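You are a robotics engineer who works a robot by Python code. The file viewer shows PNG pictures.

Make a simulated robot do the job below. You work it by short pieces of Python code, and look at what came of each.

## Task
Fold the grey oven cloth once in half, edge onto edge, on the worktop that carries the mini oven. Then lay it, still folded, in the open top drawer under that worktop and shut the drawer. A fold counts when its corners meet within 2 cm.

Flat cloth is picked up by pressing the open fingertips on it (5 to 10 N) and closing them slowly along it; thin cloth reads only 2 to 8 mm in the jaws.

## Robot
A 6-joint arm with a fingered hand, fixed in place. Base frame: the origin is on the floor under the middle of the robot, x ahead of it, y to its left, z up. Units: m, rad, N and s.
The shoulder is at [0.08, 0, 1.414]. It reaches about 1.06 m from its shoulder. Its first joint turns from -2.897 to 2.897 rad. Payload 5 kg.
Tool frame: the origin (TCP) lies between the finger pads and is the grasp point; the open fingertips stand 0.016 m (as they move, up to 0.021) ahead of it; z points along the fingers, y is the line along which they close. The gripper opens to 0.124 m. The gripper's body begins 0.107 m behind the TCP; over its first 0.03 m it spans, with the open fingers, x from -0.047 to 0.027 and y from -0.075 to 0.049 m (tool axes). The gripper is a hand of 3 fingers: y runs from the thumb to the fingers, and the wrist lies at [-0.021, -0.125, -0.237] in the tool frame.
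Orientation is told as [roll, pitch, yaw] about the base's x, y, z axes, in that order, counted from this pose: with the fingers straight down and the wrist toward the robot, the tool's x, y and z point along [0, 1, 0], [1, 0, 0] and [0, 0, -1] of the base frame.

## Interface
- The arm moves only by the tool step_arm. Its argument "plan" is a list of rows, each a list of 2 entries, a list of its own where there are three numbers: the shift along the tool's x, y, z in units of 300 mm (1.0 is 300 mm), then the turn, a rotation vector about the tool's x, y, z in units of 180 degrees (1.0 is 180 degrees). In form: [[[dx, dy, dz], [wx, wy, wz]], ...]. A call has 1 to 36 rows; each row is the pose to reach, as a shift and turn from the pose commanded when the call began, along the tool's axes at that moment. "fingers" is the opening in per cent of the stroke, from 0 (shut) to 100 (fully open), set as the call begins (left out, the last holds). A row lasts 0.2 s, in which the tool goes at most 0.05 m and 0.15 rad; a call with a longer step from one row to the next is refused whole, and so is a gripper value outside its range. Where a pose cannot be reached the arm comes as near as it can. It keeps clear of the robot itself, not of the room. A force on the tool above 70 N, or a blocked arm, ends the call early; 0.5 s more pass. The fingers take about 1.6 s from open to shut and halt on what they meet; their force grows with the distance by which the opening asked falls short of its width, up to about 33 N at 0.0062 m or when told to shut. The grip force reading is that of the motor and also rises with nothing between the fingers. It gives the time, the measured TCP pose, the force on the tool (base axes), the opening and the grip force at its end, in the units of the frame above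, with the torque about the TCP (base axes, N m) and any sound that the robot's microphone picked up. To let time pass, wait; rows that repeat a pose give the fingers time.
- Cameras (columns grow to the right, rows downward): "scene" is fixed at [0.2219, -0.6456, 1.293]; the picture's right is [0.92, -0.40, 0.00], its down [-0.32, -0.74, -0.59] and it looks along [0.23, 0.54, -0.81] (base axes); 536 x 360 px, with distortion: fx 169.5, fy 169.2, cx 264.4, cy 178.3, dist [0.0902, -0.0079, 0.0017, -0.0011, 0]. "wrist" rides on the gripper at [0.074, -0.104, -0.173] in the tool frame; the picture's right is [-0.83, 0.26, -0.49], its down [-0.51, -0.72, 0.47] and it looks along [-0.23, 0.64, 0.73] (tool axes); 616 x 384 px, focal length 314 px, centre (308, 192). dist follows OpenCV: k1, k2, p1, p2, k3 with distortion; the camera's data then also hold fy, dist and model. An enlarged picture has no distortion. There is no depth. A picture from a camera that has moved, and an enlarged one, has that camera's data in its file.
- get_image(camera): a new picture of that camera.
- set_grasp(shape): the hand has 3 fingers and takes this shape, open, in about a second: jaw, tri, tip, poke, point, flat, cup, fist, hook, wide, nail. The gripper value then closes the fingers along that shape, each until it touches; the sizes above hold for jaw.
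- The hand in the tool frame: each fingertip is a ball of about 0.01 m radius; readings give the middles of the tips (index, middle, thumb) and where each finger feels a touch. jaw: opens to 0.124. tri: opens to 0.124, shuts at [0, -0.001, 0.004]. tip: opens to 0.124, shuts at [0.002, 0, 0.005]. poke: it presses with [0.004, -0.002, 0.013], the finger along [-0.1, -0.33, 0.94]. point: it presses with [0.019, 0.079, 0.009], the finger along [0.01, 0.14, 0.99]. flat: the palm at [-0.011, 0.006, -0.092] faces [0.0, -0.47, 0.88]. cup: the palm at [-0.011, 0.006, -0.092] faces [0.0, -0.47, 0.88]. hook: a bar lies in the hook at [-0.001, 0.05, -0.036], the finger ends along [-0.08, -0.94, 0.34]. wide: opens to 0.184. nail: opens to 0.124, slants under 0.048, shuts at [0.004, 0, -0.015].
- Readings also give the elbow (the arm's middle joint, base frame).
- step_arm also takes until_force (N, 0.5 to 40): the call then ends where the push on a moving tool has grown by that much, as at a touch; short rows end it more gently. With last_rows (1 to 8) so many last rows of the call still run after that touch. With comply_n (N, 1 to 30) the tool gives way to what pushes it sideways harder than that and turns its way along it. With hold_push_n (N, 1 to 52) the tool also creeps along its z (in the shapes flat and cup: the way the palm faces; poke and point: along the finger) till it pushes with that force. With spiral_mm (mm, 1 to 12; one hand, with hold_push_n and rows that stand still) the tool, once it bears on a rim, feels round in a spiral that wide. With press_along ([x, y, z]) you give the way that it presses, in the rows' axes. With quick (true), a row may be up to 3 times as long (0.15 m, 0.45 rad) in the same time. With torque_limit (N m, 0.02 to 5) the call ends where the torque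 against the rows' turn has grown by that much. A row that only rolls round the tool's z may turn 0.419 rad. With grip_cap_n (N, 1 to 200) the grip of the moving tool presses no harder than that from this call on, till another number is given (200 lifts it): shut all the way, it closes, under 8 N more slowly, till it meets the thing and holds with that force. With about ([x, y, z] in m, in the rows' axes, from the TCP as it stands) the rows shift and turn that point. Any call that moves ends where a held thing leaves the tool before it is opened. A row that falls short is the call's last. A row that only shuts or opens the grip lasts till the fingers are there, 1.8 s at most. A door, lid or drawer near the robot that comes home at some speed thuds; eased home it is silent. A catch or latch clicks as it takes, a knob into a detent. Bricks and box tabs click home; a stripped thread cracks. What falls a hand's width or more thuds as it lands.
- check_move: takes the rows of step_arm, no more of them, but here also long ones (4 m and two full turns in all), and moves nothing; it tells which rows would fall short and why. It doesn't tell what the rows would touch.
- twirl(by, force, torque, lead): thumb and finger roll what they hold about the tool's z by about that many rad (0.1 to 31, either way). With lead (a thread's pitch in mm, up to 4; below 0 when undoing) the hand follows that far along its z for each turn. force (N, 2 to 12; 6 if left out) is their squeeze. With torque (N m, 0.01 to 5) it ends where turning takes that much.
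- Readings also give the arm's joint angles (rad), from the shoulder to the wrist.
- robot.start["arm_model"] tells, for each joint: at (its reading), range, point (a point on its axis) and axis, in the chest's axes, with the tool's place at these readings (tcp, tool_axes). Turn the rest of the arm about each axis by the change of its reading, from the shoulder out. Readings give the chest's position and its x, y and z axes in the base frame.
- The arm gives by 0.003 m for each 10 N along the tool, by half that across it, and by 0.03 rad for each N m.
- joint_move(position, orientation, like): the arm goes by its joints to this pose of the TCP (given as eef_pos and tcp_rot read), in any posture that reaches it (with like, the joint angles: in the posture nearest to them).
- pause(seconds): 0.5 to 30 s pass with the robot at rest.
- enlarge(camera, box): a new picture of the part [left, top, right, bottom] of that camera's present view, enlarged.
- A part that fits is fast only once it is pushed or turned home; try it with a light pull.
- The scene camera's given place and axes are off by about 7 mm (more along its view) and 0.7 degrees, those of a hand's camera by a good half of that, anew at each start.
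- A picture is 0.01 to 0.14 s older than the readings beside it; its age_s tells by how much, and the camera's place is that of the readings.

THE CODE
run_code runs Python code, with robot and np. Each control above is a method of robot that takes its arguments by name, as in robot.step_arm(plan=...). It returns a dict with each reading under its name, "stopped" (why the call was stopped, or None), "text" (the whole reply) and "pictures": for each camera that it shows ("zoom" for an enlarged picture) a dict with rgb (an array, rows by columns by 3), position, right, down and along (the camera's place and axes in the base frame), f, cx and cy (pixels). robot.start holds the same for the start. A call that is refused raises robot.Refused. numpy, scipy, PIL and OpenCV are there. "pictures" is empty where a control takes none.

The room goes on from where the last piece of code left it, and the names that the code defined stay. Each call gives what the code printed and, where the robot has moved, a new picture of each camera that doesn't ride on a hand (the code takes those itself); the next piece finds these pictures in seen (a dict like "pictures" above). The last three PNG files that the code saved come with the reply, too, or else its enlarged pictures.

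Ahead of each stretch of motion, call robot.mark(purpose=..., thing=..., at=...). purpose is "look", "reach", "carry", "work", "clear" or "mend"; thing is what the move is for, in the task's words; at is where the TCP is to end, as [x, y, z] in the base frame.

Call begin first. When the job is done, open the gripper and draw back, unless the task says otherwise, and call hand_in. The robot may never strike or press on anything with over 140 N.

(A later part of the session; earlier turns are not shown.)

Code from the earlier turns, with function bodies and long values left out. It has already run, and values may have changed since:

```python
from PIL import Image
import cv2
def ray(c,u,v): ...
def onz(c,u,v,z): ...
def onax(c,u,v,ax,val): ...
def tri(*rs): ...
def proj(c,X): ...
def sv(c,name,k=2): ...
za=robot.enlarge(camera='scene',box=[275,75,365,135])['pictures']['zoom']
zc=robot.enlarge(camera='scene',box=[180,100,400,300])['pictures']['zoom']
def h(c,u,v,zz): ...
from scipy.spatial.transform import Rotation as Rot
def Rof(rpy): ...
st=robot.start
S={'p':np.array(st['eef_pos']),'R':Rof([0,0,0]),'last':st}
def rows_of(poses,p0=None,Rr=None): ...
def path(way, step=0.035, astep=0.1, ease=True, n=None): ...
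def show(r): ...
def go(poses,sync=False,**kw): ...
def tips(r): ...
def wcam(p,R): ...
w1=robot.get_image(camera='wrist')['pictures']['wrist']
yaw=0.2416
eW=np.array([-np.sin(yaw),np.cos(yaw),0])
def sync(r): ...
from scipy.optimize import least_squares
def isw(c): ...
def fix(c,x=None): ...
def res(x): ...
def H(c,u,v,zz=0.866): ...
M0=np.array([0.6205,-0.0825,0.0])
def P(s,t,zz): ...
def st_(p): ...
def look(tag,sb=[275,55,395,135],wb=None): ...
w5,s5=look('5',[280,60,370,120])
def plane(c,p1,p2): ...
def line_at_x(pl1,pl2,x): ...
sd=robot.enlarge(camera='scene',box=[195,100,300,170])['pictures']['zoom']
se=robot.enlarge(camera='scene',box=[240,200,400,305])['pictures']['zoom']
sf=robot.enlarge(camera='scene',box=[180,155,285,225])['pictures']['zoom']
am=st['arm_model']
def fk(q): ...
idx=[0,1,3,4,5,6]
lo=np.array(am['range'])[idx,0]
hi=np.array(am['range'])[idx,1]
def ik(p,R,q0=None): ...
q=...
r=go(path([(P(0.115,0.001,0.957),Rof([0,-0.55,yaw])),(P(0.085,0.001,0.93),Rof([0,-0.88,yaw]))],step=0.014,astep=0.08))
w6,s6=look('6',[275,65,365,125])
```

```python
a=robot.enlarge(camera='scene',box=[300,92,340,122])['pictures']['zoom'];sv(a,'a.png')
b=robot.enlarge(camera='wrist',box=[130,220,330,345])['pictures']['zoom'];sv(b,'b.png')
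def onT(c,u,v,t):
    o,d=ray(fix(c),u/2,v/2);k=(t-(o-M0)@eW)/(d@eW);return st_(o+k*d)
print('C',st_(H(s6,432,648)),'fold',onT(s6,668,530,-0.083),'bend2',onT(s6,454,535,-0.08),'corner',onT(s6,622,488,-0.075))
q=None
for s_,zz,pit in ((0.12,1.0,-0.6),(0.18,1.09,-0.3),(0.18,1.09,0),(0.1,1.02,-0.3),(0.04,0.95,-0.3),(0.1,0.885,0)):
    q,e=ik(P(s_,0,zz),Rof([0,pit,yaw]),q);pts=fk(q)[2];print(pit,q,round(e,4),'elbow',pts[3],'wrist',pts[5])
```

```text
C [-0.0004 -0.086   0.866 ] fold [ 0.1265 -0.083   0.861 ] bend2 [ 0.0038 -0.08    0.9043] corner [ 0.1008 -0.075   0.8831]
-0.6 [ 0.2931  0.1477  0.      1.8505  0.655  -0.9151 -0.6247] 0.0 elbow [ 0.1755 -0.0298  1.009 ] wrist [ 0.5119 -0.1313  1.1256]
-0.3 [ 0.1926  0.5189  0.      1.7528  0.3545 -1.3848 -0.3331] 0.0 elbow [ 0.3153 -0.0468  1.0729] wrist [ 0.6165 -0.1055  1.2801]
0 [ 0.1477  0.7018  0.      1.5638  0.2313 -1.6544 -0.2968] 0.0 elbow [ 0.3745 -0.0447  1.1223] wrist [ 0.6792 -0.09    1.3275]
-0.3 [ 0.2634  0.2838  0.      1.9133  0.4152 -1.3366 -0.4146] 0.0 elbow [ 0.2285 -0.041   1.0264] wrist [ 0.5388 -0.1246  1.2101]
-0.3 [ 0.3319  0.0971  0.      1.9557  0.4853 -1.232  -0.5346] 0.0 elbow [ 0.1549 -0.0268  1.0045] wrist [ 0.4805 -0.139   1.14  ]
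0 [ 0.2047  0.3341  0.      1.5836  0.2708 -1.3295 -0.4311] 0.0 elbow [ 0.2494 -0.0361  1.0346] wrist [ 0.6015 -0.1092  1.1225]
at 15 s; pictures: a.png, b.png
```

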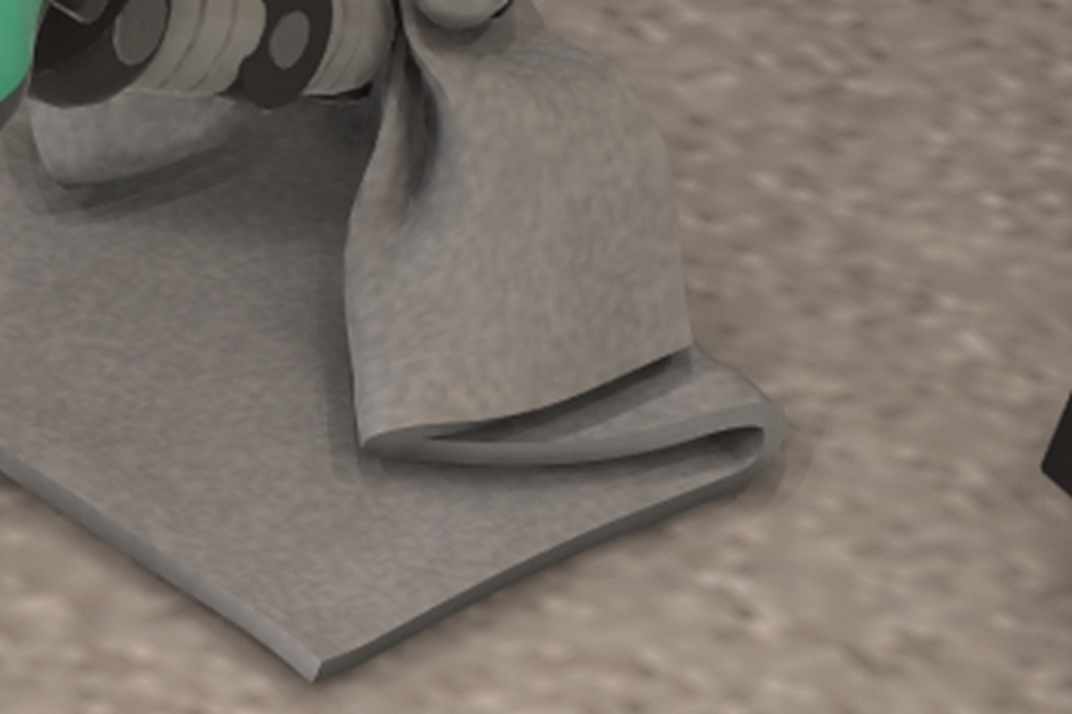

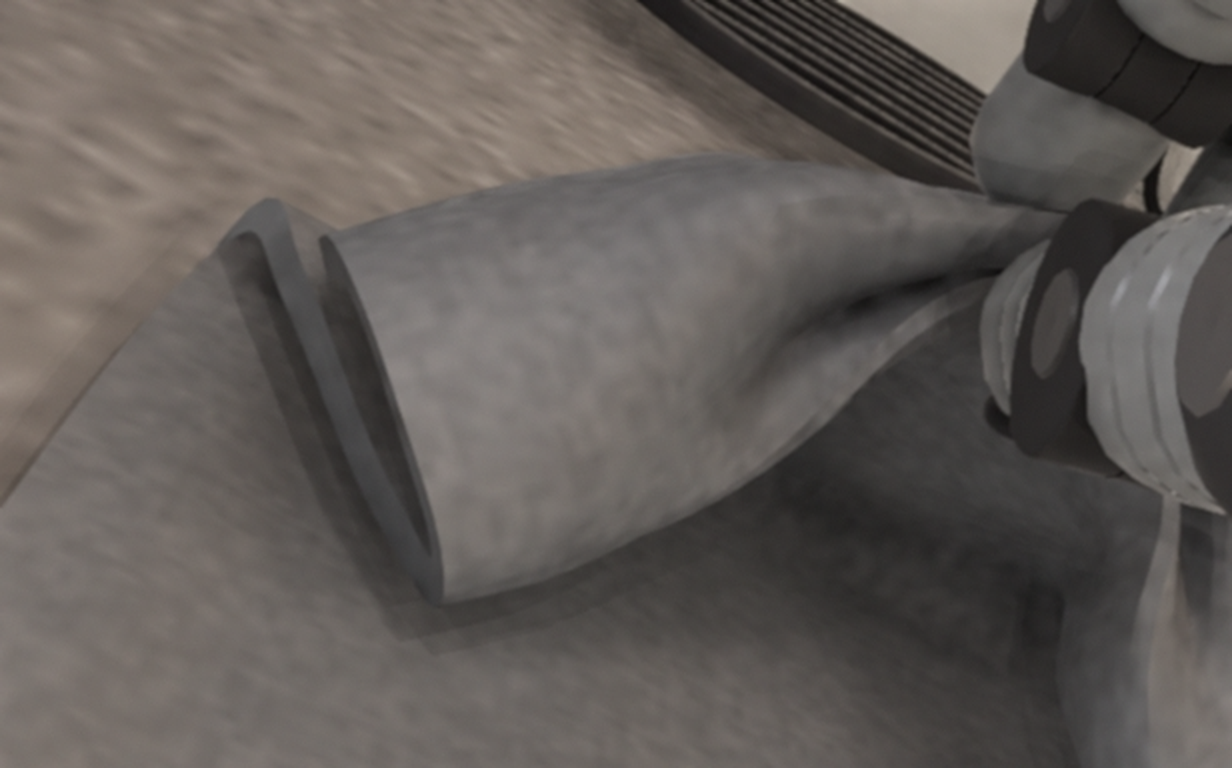

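```python
robot.mark(purpose='mend',thing='grey oven cloth',at=P(0.19,0.001,1.085).tolist())
r=go(path([(P(0.118,0.001,0.985),Rof([0,-0.62,yaw])),(P(0.16,0.001,1.045),Rof([0,-0.38,yaw])),(P(0.19,0.001,1.085),Rof([0,-0.22,yaw]))],step=0.02,astep=0.08))
w7,s7=look('7',[270,30,390,130])
print(st_(np.array(r['eef_pos'])))
```

```text
{'stopped': None, 'clock': 17.5, 'eef_pos': [0.8037, -0.0343, 1.0832], 'tcp_rot': [-0.004, -0.223, 0.243], 'wrist_force': [0.5, -0.2, 0.0], 'moment': [0.04, -0.02, 0.02], 'grip_width': 0.0, 'finger_force': 7.9, 'shape': 'jaw', 'fingertips': [[0.0087, 0.0054, 0.0062], [-0.0161, 0.0051, 0.0046], [-0.0015, -0.0143, 0.0047]], 'joint angles': [0.171, 0.569, 0.0, 1.688, 0.311, -1.436, -0.323], 'elbow': [0.3297, -0.0435, 1.0828], "joints allow a turn about the tool's z of": [1.92, -2.094]}
[0.1894 0.003  1.0832]
at 18 s; pictures: scene, w7.png, s7.png
```

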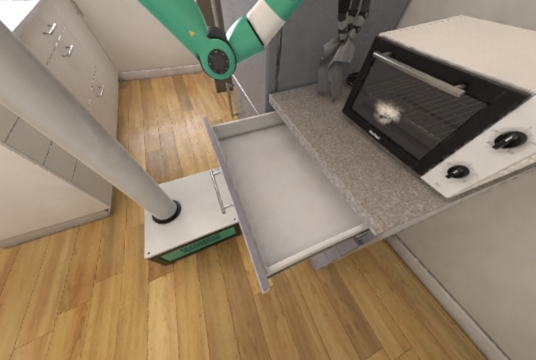

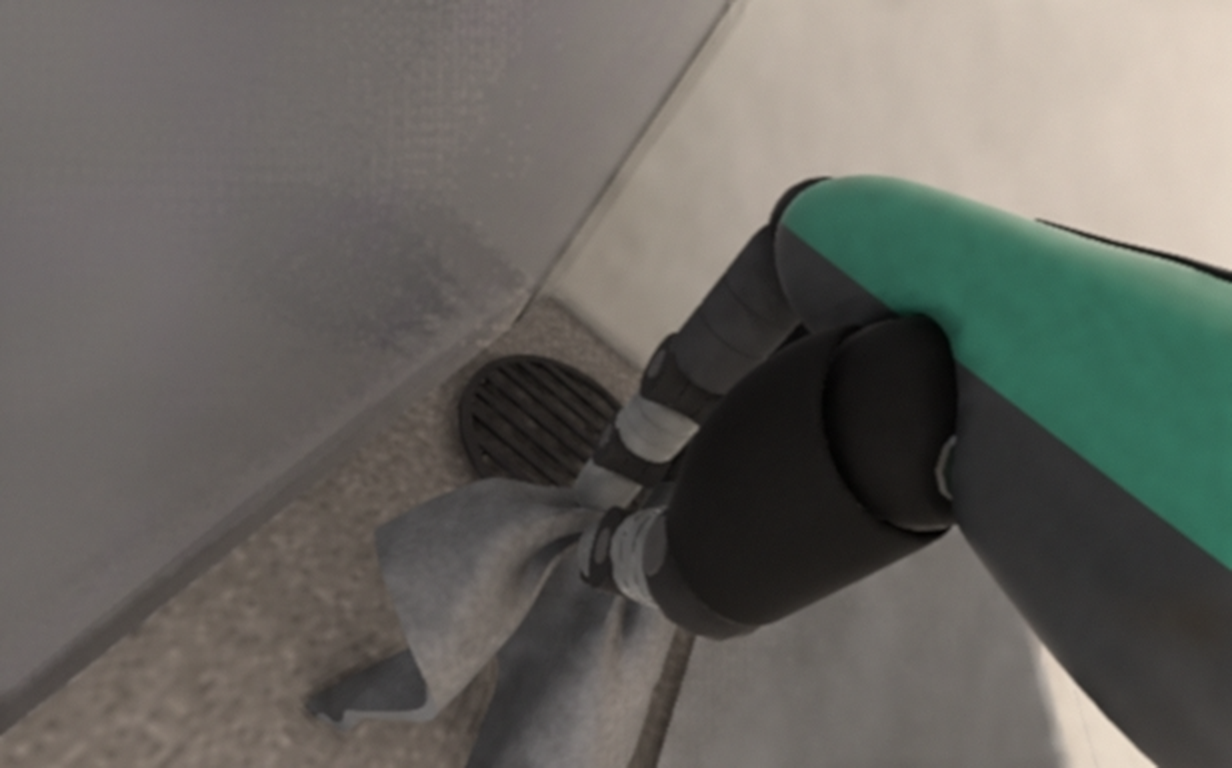

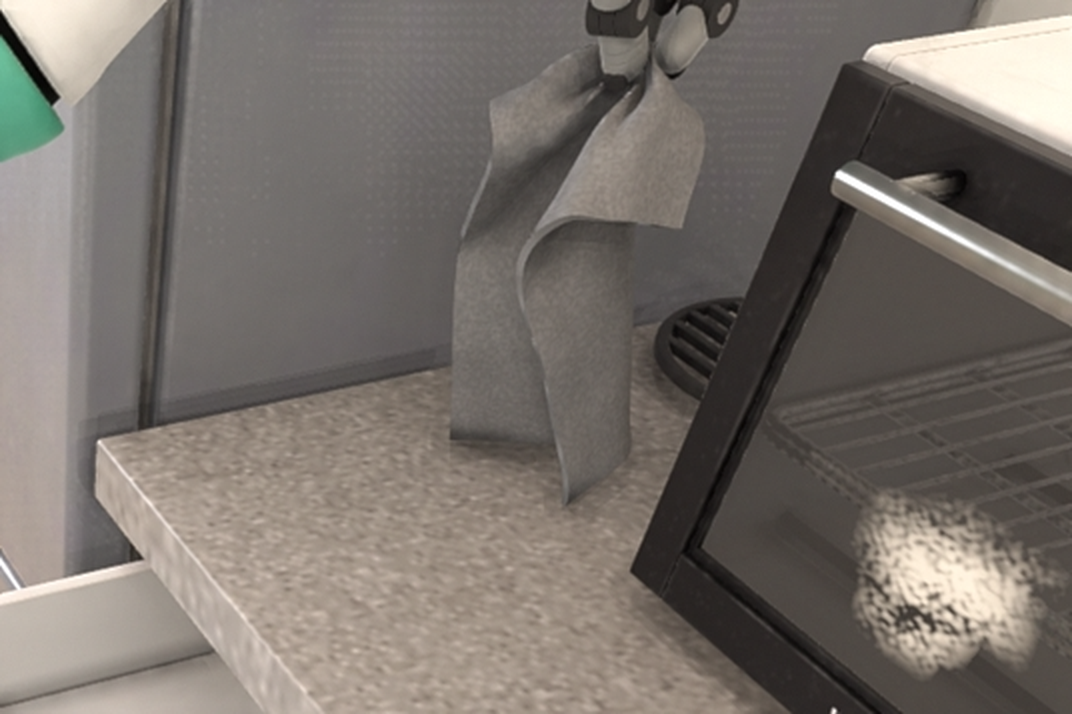

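```python
a=robot.enlarge(camera='scene',box=[305,70,355,108])['pictures']['zoom'];sv(a,'a.png')
b=robot.enlarge(camera='wrist',box=[130,230,360,384])['pictures']['zoom'];sv(b,'b.png')
for zz in (0.863,0.875,0.885): print(zz,st_(H(s7,451,438,zz)),st_(H(s7,566,503,zz)),st_(H(s7,630,455,zz)),st_(H(w7,308,706,zz)))
X,e=tri(ray(fix(s7),451/2,438/2),ray(fix(w7),308/2,706/2));print(st_(X),e)
```

```text
0.863 [0.1784 0.0462 0.863 ] [ 0.1797 -0.0494  0.863 ] [ 0.2572 -0.0367  0.863 ] [0.1776 0.0481 0.863 ]
0.875 [0.1593 0.0325 0.875 ] [ 0.1607 -0.0606  0.875 ] [ 0.2361 -0.0482  0.875 ] [0.1734 0.0491 0.875 ]
0.885 [0.1435 0.021  0.885 ] [ 0.1448 -0.0699  0.885 ] [ 0.2184 -0.0578  0.885 ] [0.1699 0.0499 0.885 ]
[0.1786 0.0474 0.8622] [0.0008861570714318392, 0.0008861570714319888]
at 19 s; pictures: a.png, b.png
```

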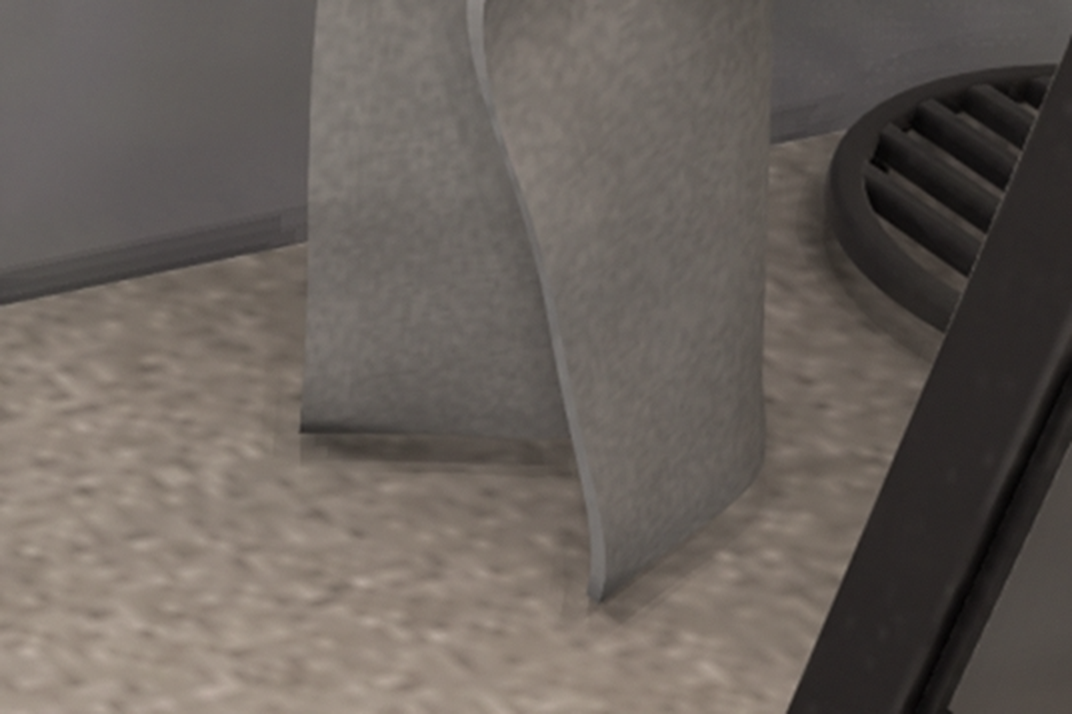

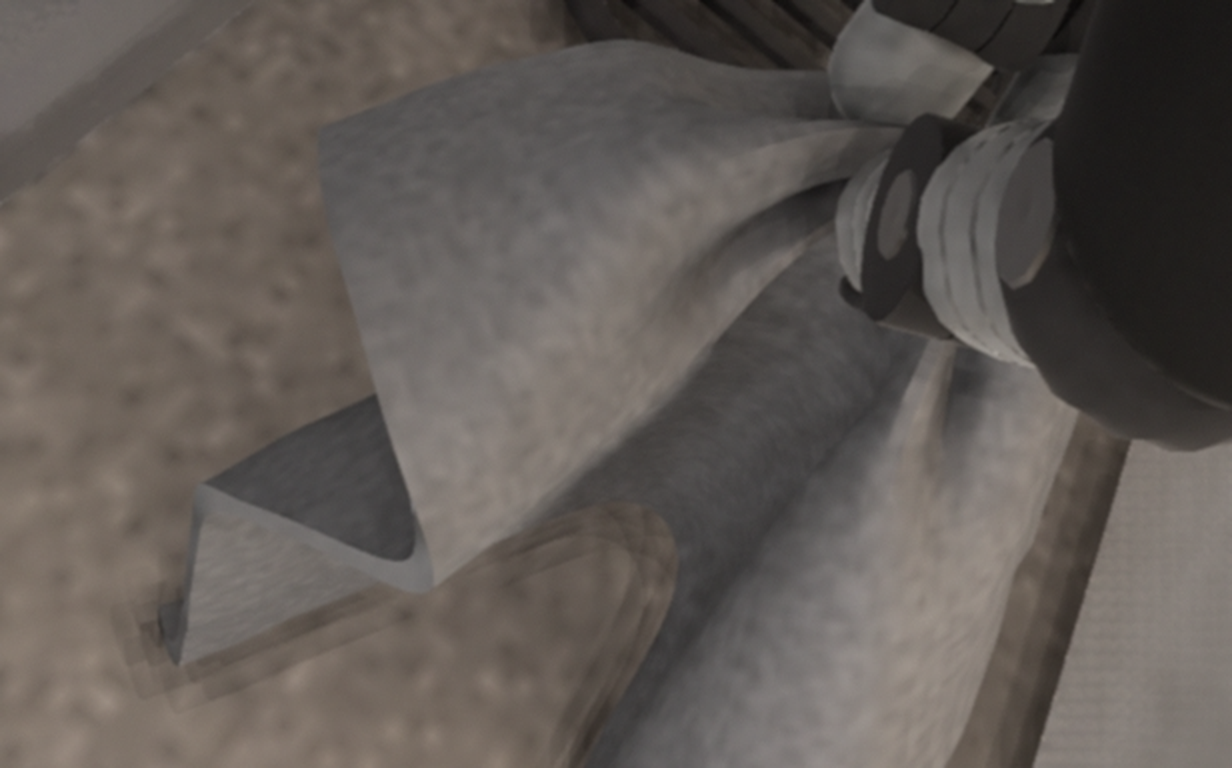

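```python
robot.mark(purpose='work',thing='grey oven cloth',at=P(0.01,0.001,0.965).tolist())
r=go(path([(P(0.165,0.001,1.062),Rof([0,-0.24,yaw])),(P(0.115,0.001,1.032),Rof([0,-0.28,yaw])),(P(0.06,0.001,0.998),Rof([0,-0.32,yaw]))],step=0.014,astep=0.08))
w8,s8=look('8',[270,50,375,125],[100,180,420,384])
print(st_(np.array(r['eef_pos'])))
```

```text
{'stopped': None, 'clock': 22.4, 'eef_pos': [0.6767, -0.0665, 0.9953], 'tcp_rot': [-0.003, -0.321, 0.244], 'wrist_force': [0.2, -0.1, 0.1], 'moment': [0.0, -0.01, 0.01], 'grip_width': 0.0, 'finger_force': 7.2, 'shape': 'jaw', 'fingertips': [[0.0087, 0.0054, 0.0062], [-0.0161, 0.0051, 0.0046], [-0.0015, -0.0143, 0.0047]], 'joint angles': [0.314, 0.166, 0.0, 1.991, 0.469, -1.3, -0.476], 'elbow': [0.1825, -0.031, 1.0105], "joints allow a turn about the tool's z of": [1.92, -1.396]}
[0.0584 0.0021 0.9953]
at 22 s; pictures: scene, w8.png, s8.png
```

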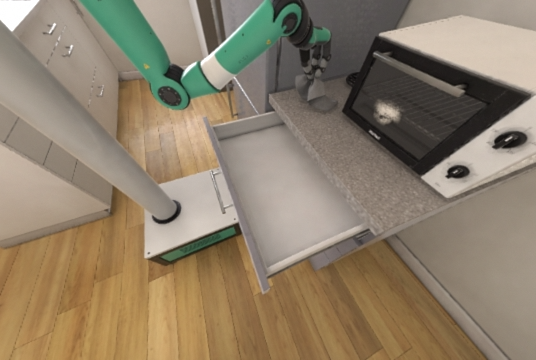

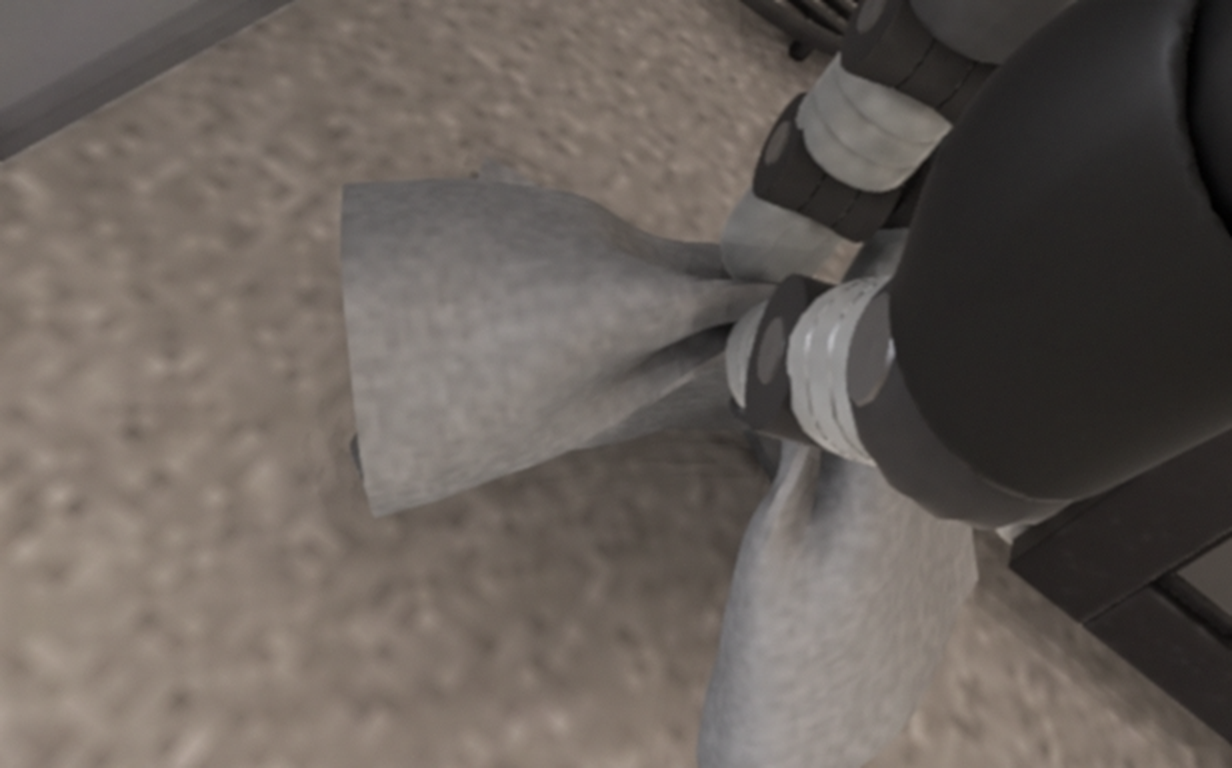

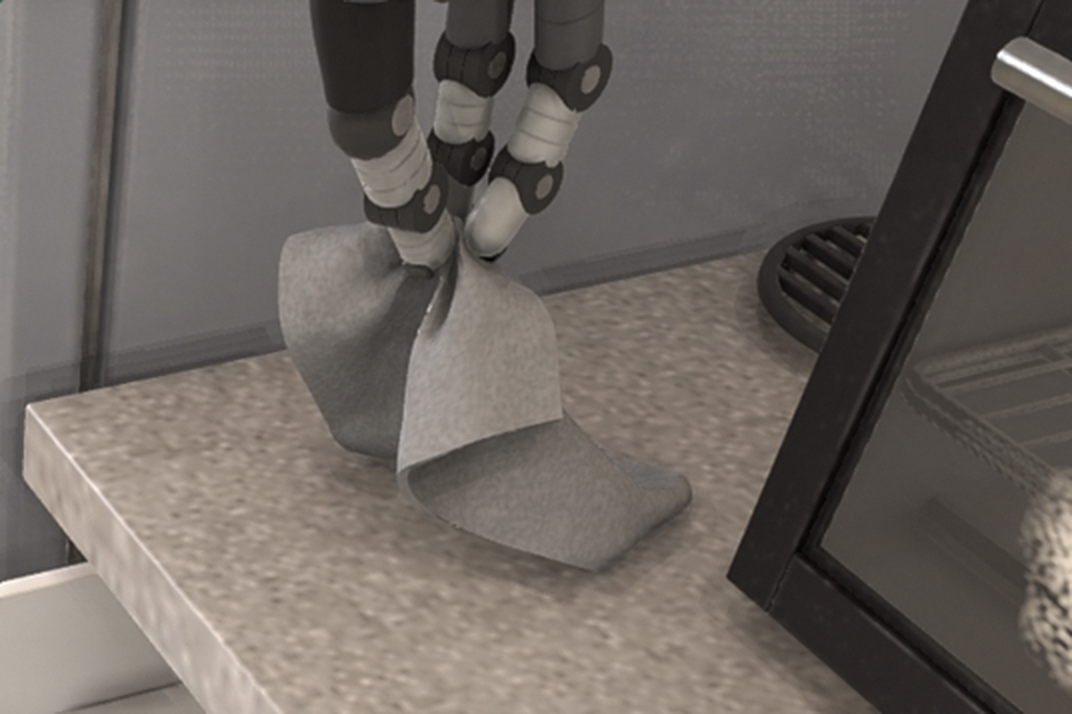

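```python
a=robot.enlarge(camera='scene',box=[298,82,348,116])['pictures']['zoom'];sv(a,'a.png')
for zz in (0.866,0.875): print(zz,st_(H(s8,598,570,zz)),st_(H(s8,692,490,zz)),st_(H(s8,340,447,zz)),st_(H(w8,485,158,zz)),st_(H(w8,350,445,zz)))
```

```text
0.866 [ 0.1068 -0.0847  0.866 ] [ 0.1921 -0.0675  0.866 ] [0.084  0.0569 0.866 ] [0.1841 0.0526 0.866 ] [0.0782 0.0499 0.866 ]
0.875 [ 0.0939 -0.0924  0.875 ] [ 0.1775 -0.0756  0.875 ] [0.0715 0.0463 0.875 ] [0.1744 0.0534 0.875 ] [0.0722 0.0507 0.875 ]
at 22 s; pictures: a.png
```

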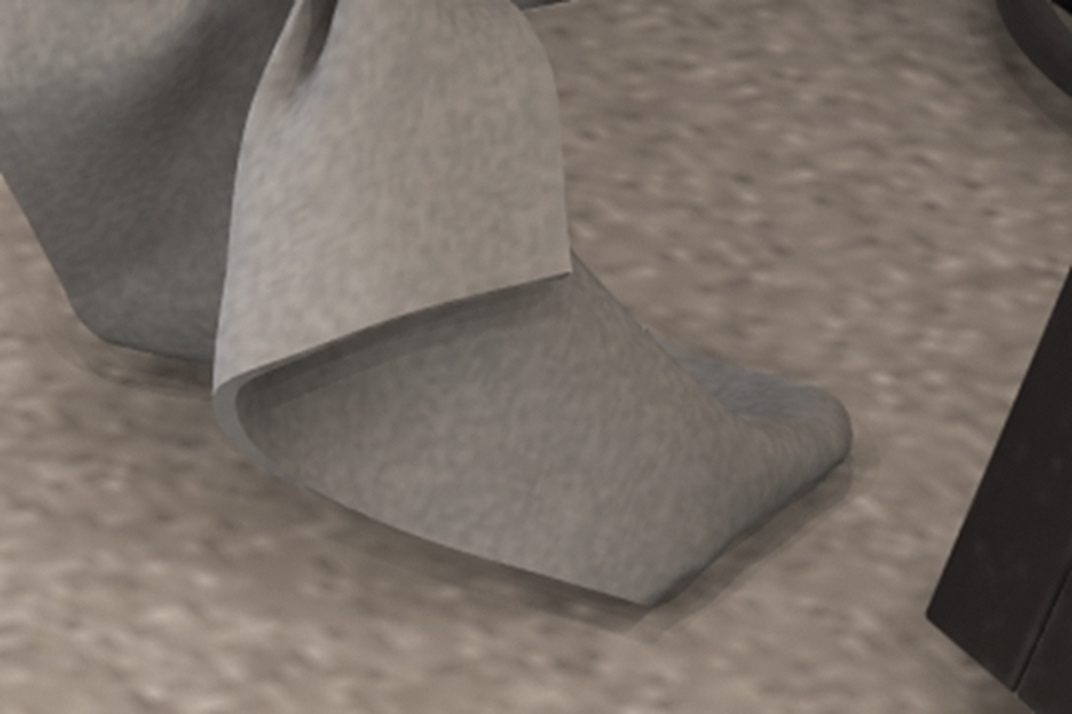

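```python
r=go(path([(P(0.005,0.001,0.997),Rof([0,-0.34,yaw]))],step=0.012,astep=0.08))
w9,s9=look('9',[268,60,358,120],[100,180,420,384])
print(st_(np.array(r['eef_pos'])))
```

```text
{'stopped': None, 'clock': 24.0, 'eef_pos': [0.6227, -0.0803, 0.9944], 'tcp_rot': [-0.001, -0.339, 0.244], 'wrist_force': [-0.5, 0.0, -0.9], 'moment': [0.01, -0.01, 0.0], 'grip_width': 0.0, 'finger_force': 7.8, 'shape': 'jaw', 'fingertips': [[0.0087, 0.0054, 0.0062], [-0.0161, 0.0051, 0.0046], [-0.0015, -0.0143, 0.0047]], 'joint angles': [0.394, 0.052, 0.0, 2.121, 0.536, -1.33, -0.532], 'elbow': [0.1348, -0.0233, 0.9997], "joints allow a turn about the tool's z of": [1.92, -1.222]}
[0.0027 0.0016 0.9944]
at 25 s; pictures: scene, w9.png, s9.png
```

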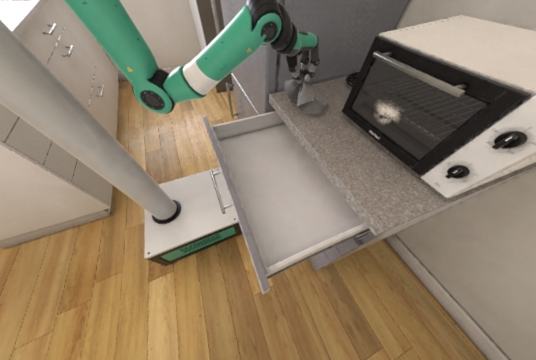

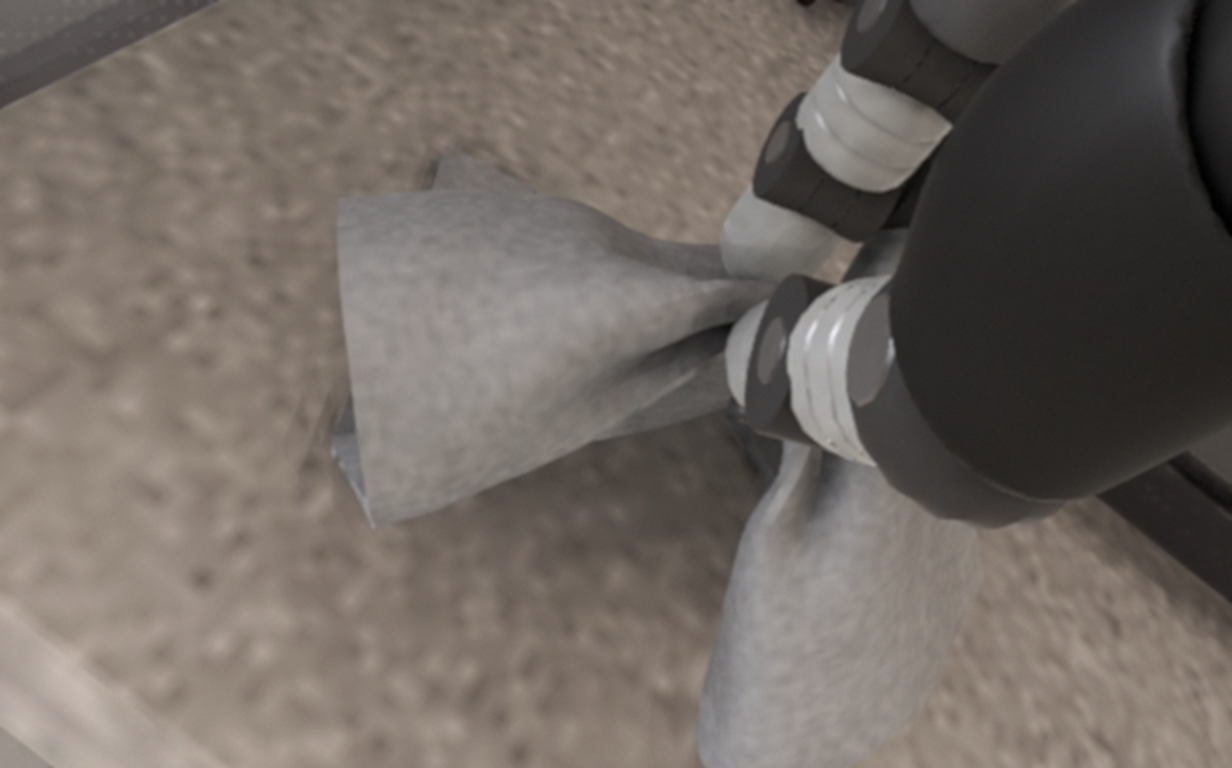

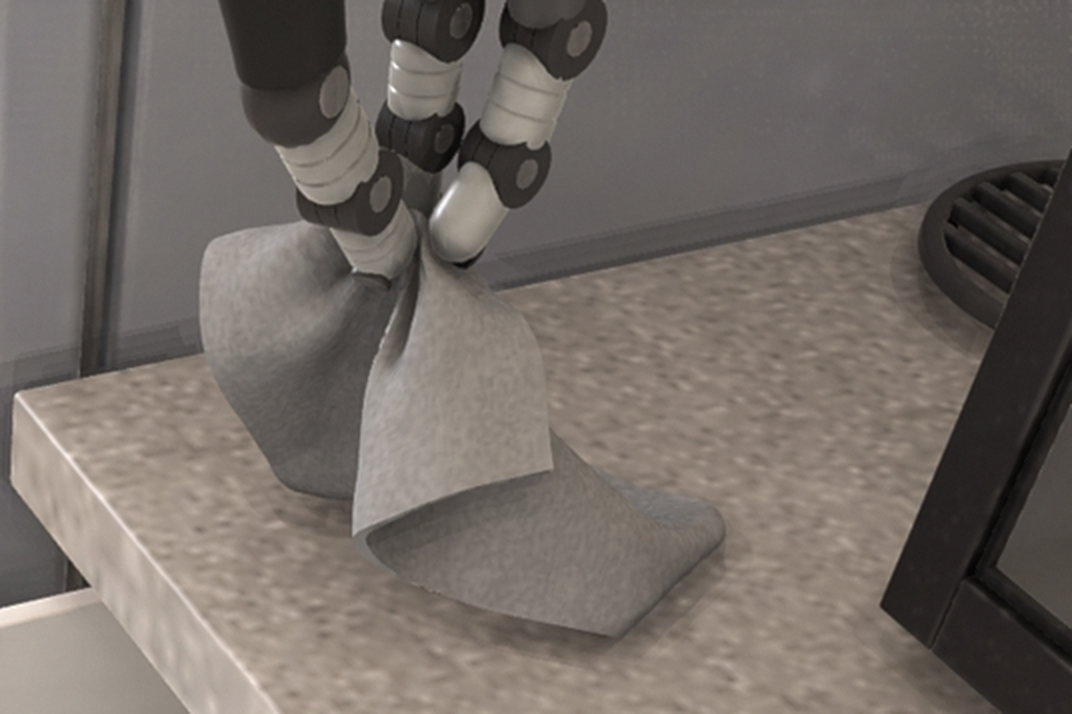

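```python
a=robot.enlarge(camera='scene',box=[298,92,336,120])['pictures']['zoom'];sv(a,'a.png')
for zz in (0.866,0.875): print(zz,st_(H(s9,618,637,zz)),st_(H(s9,725,530,zz)),st_(H(s9,700,500,zz)),st_(H(s9,625,485,zz)),'left',st_(H(s9,280,483,zz)),st_(H(w9,449,147,zz)),st_(H(w9,333,450,zz)))
im=np.array(Image.open('s9.png'))
for t in np.arange(-0.1,0.11,0.02):
    u=[proj(fix(s9),P(s_,t,0.865))*2 for s_ in (-0.02,0.16)];cv2.line(im,tuple(map(int,u[0])),tuple(map(int,u[1])),(255,0,0) if abs(t)>1e-6 else (0,255,0),1)
for s_ in np.arange(-0.02,0.17,0.02):
    u=[proj(fix(s9),P(s_,t,0.865))*2 for t in (-0.1,0.1)];cv2.line(im,tuple(map(int,u[0])),tuple(map(int,u[1])),(0,0,255),1)
Image.fromarray(im).save('g.png')
```

```text
0.866 [ 0.0584 -0.0794  0.866 ] [ 0.1409 -0.0567  0.866 ] [ 0.1487 -0.0375  0.866 ] [ 0.1333 -0.0137  0.866 ] left [0.0274 0.0649 0.866 ] [0.1274 0.0643 0.866 ] [0.0205 0.0533 0.866 ]
0.875 [ 0.0466 -0.0872  0.875 ] [ 0.1273 -0.065   0.875 ] [ 0.135  -0.0462  0.875 ] [ 0.1199 -0.0228  0.875 ] left [0.0162 0.0542 0.875 ] [0.1175 0.0646 0.875 ] [0.0144 0.0541 0.875 ]
at 25 s; pictures: a.png, g.png
```

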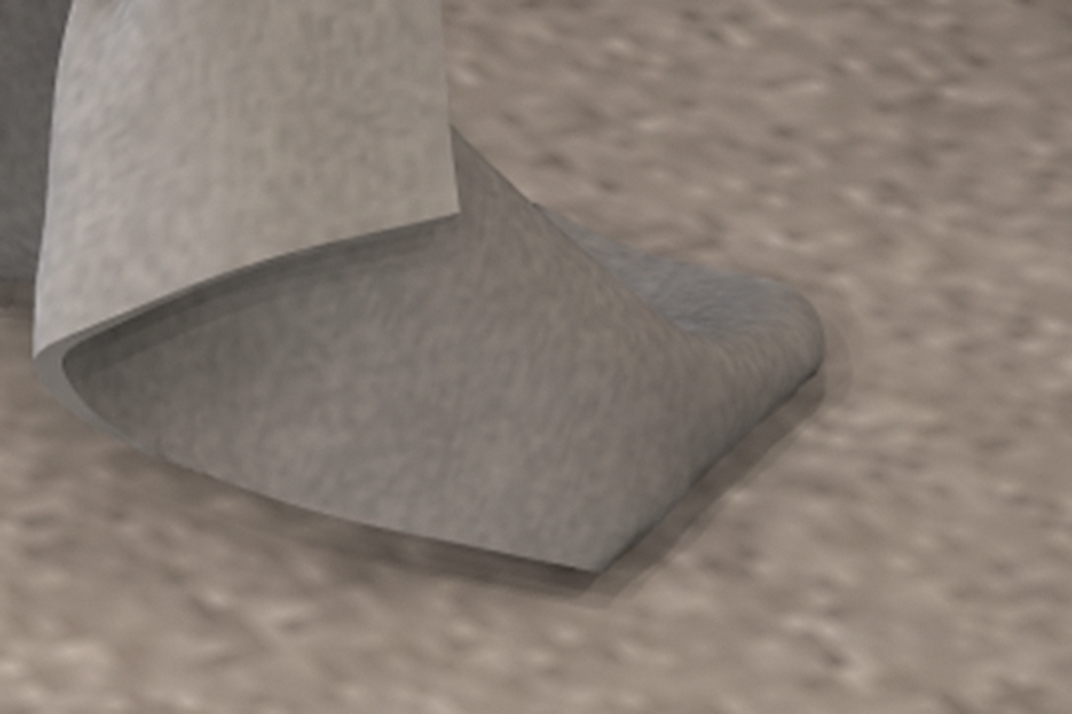

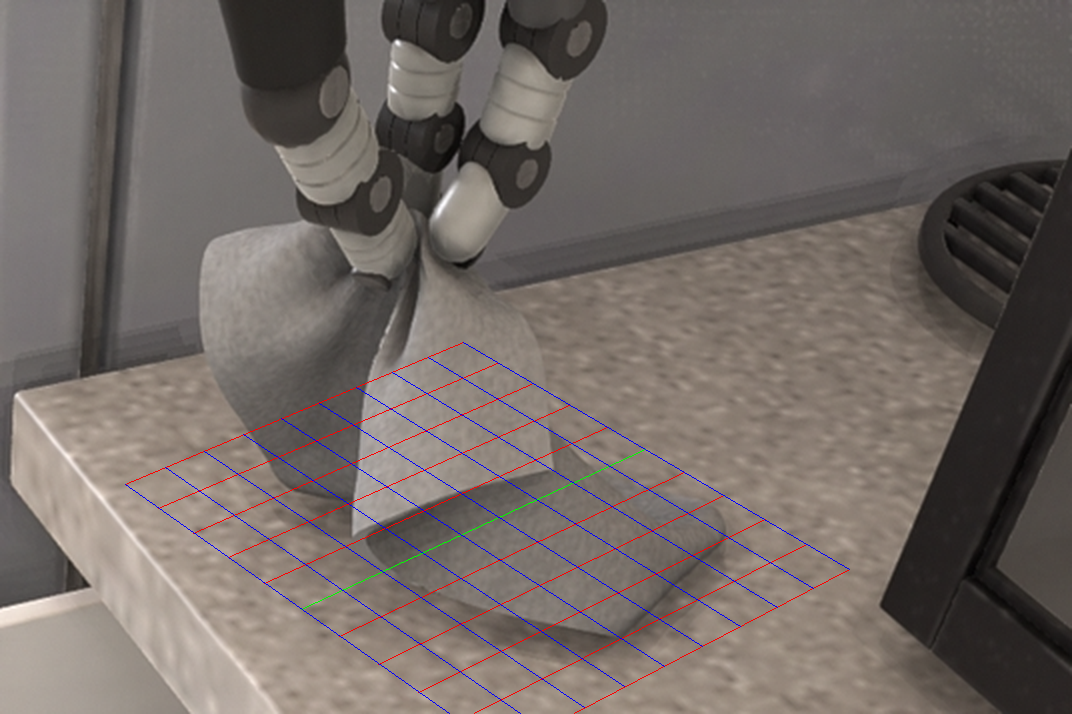

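```python
robot.mark(purpose='mend',thing='grey oven cloth',at=P(0.12,0.001,1.055).tolist())
r=go(path([(P(0.06,0.001,1.03),Rof([0,-0.3,yaw])),(P(0.12,0.001,1.055),Rof([0,-0.25,yaw]))],step=0.018,astep=0.08))
w10,s10=look('10',[275,45,390,122],[100,180,420,384])
print(st_(np.array(r['eef_pos'])))
```

```text
{'stopped': None, 'clock': 26.9, 'eef_pos': [0.7358, -0.0523, 1.0534], 'tcp_rot': [-0.005, -0.255, 0.248], 'wrist_force': [-0.2, 0.5, 1.1], 'moment': [0.01, 0.01, 0.01], 'grip_width': 0.0, 'finger_force': 7.0, 'shape': 'jaw', 'fingertips': [[0.0087, 0.0054, 0.0062], [-0.0161, 0.0051, 0.0046], [-0.0015, -0.0143, 0.0047]], 'joint angles': [0.236, 0.386, 0.0, 1.89, 0.372, -1.443, -0.367], 'elbow': [0.2695, -0.0449, 1.0423], "joints allow a turn about the tool's z of": [1.92, -1.396]}
[0.1192 0.0017 1.0534]
at 28 s; pictures: scene, w10.png, s10.png
```

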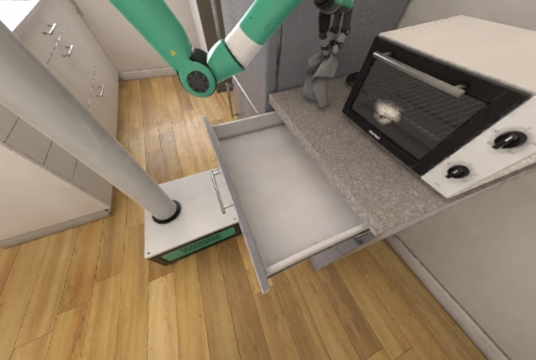

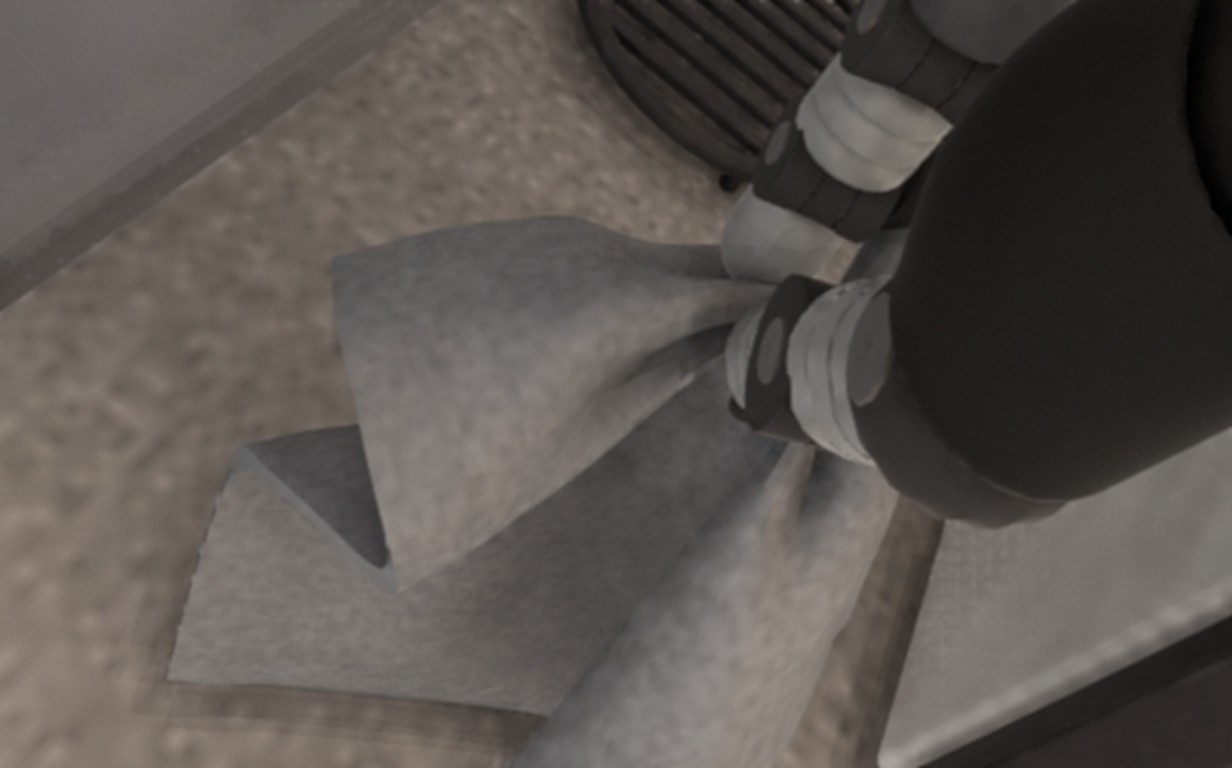

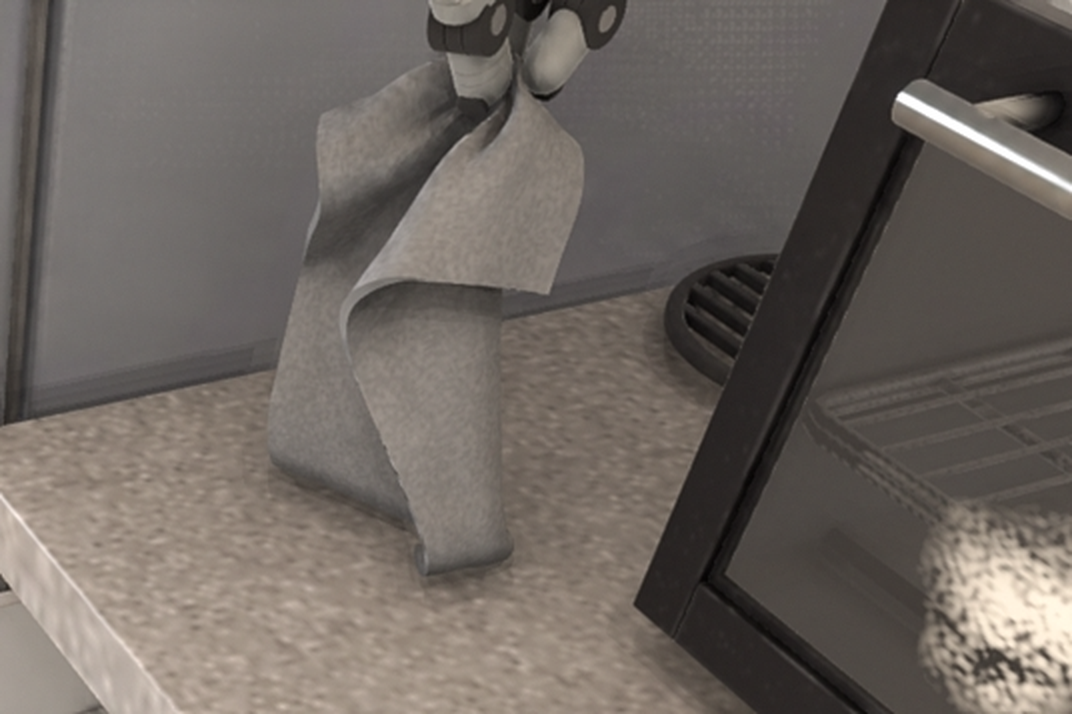

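```python
robot.mark(purpose='mend',thing='grey oven cloth',at=P(0.30,0.001,0.975).tolist())
pp=path([(P(0.19,0.001,1.058),Rof([0,-0.22,yaw])),(P(0.255,0.001,1.025),Rof([0,-0.2,yaw])),(P(0.30,0.001,0.975),Rof([0,-0.2,yaw]))],step=0.018,astep=0.08)
r=go(pp)
w11,s11=look('11',[285,50,390,122])
print(st_(np.array(r['eef_pos'])))
```

```text
{'stopped': None, 'clock': 30.8, 'eef_pos': [0.9096, -0.0086, 0.9732], 'tcp_rot': [-0.003, -0.204, 0.246], 'wrist_force': [-0.8, 0.0, -0.2], 'moment': [-0.01, 0.0, -0.02], 'grip_width': 0.0, 'finger_force': 7.7, 'shape': 'jaw', 'fingertips': [[0.0087, 0.0054, 0.0062], [-0.0161, 0.0051, 0.0046], [-0.0015, -0.0143, 0.0047]], 'joint angles': [0.105, 0.731, 0.0, 1.08, 0.307, -1.016, -0.403], 'elbow': [0.386, -0.0303, 1.1297], "joints allow a turn about the tool's z of": [1.745, -0.698]}
[0.2984 0.0026 0.9732]
at 31 s; pictures: scene, w11.png, s11.png
```

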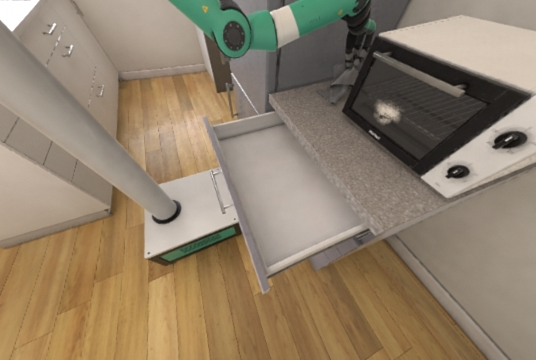

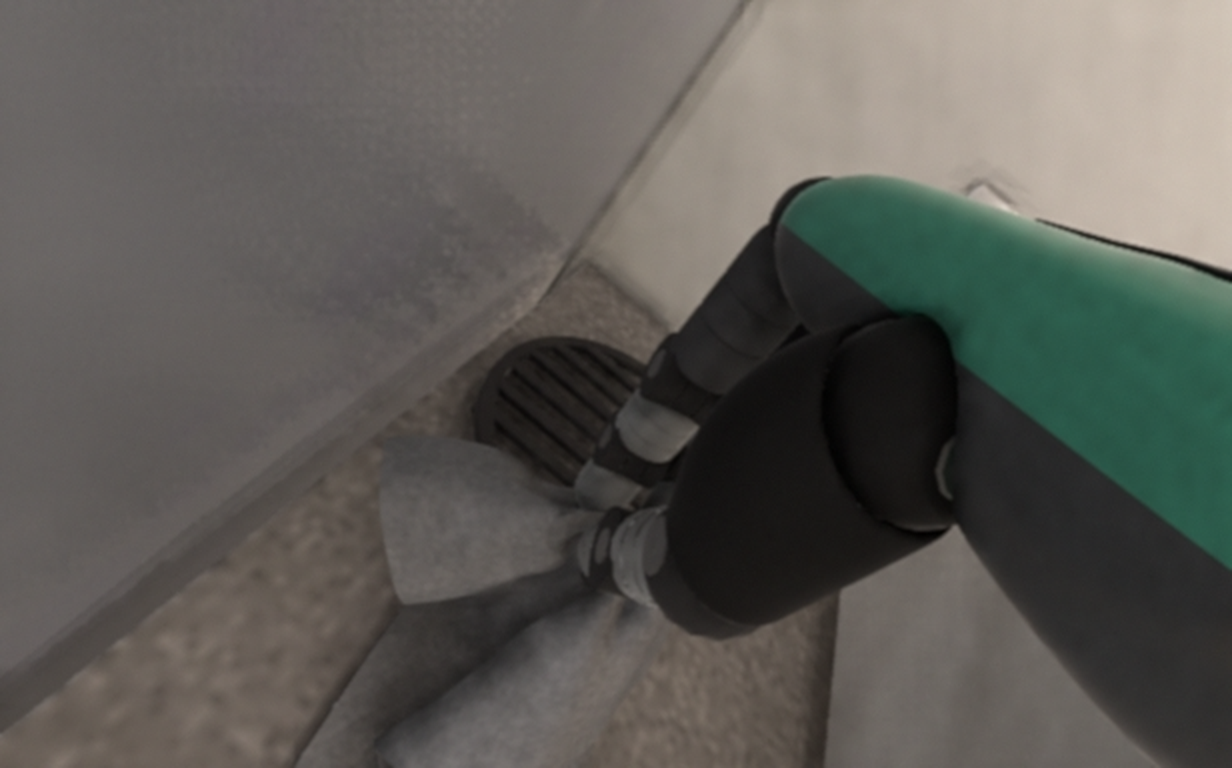

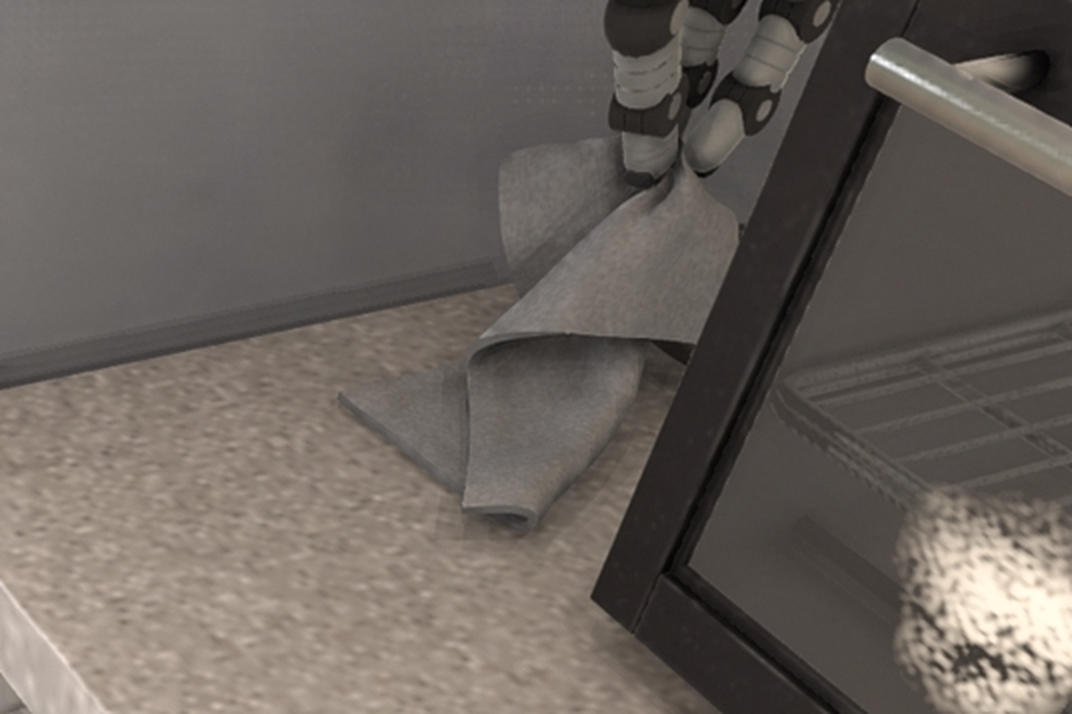

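```python
import shutil,os,importlib.util
print([ (x,shutil.which(x)) for x in ('gcc','cc','g++','clang')],os.cpu_count(),[ (m,importlib.util.find_spec(m) is not None) for m in('numba','matplotlib')])
a=robot.enlarge(camera='scene',box=[312,68,362,106])['pictures']['zoom'];sv(a,'a.png')
b=robot.enlarge(camera='wrist',box=[120,200,380,384])['pictures']['zoom'];sv(b,'b.png')
print('D',st_(H(s11,338,398)),'roll',st_(H(s11,535,520,0.872)),'C',st_(H(s11,463,508,0.885)))
X,e=tri(ray(fix(s11),470/2,355/2),ray(fix(w11),378/2,750/2));print('right bend',st_(X),e)
```

```text
[('gcc', None), ('cc', None), ('g++', None), ('clang', None)] 2 [('numba', False), ('matplotlib', False)]
D [0.1822 0.0567 0.866 ] roll [ 0.167  -0.0743  0.872 ] C [ 0.1283 -0.0614  0.885 ]
right bend [0.2394 0.0312 0.8798] [0.0014586091711435375, 0.0014586091711434007]
at 31 s; pictures: a.png, b.png
```

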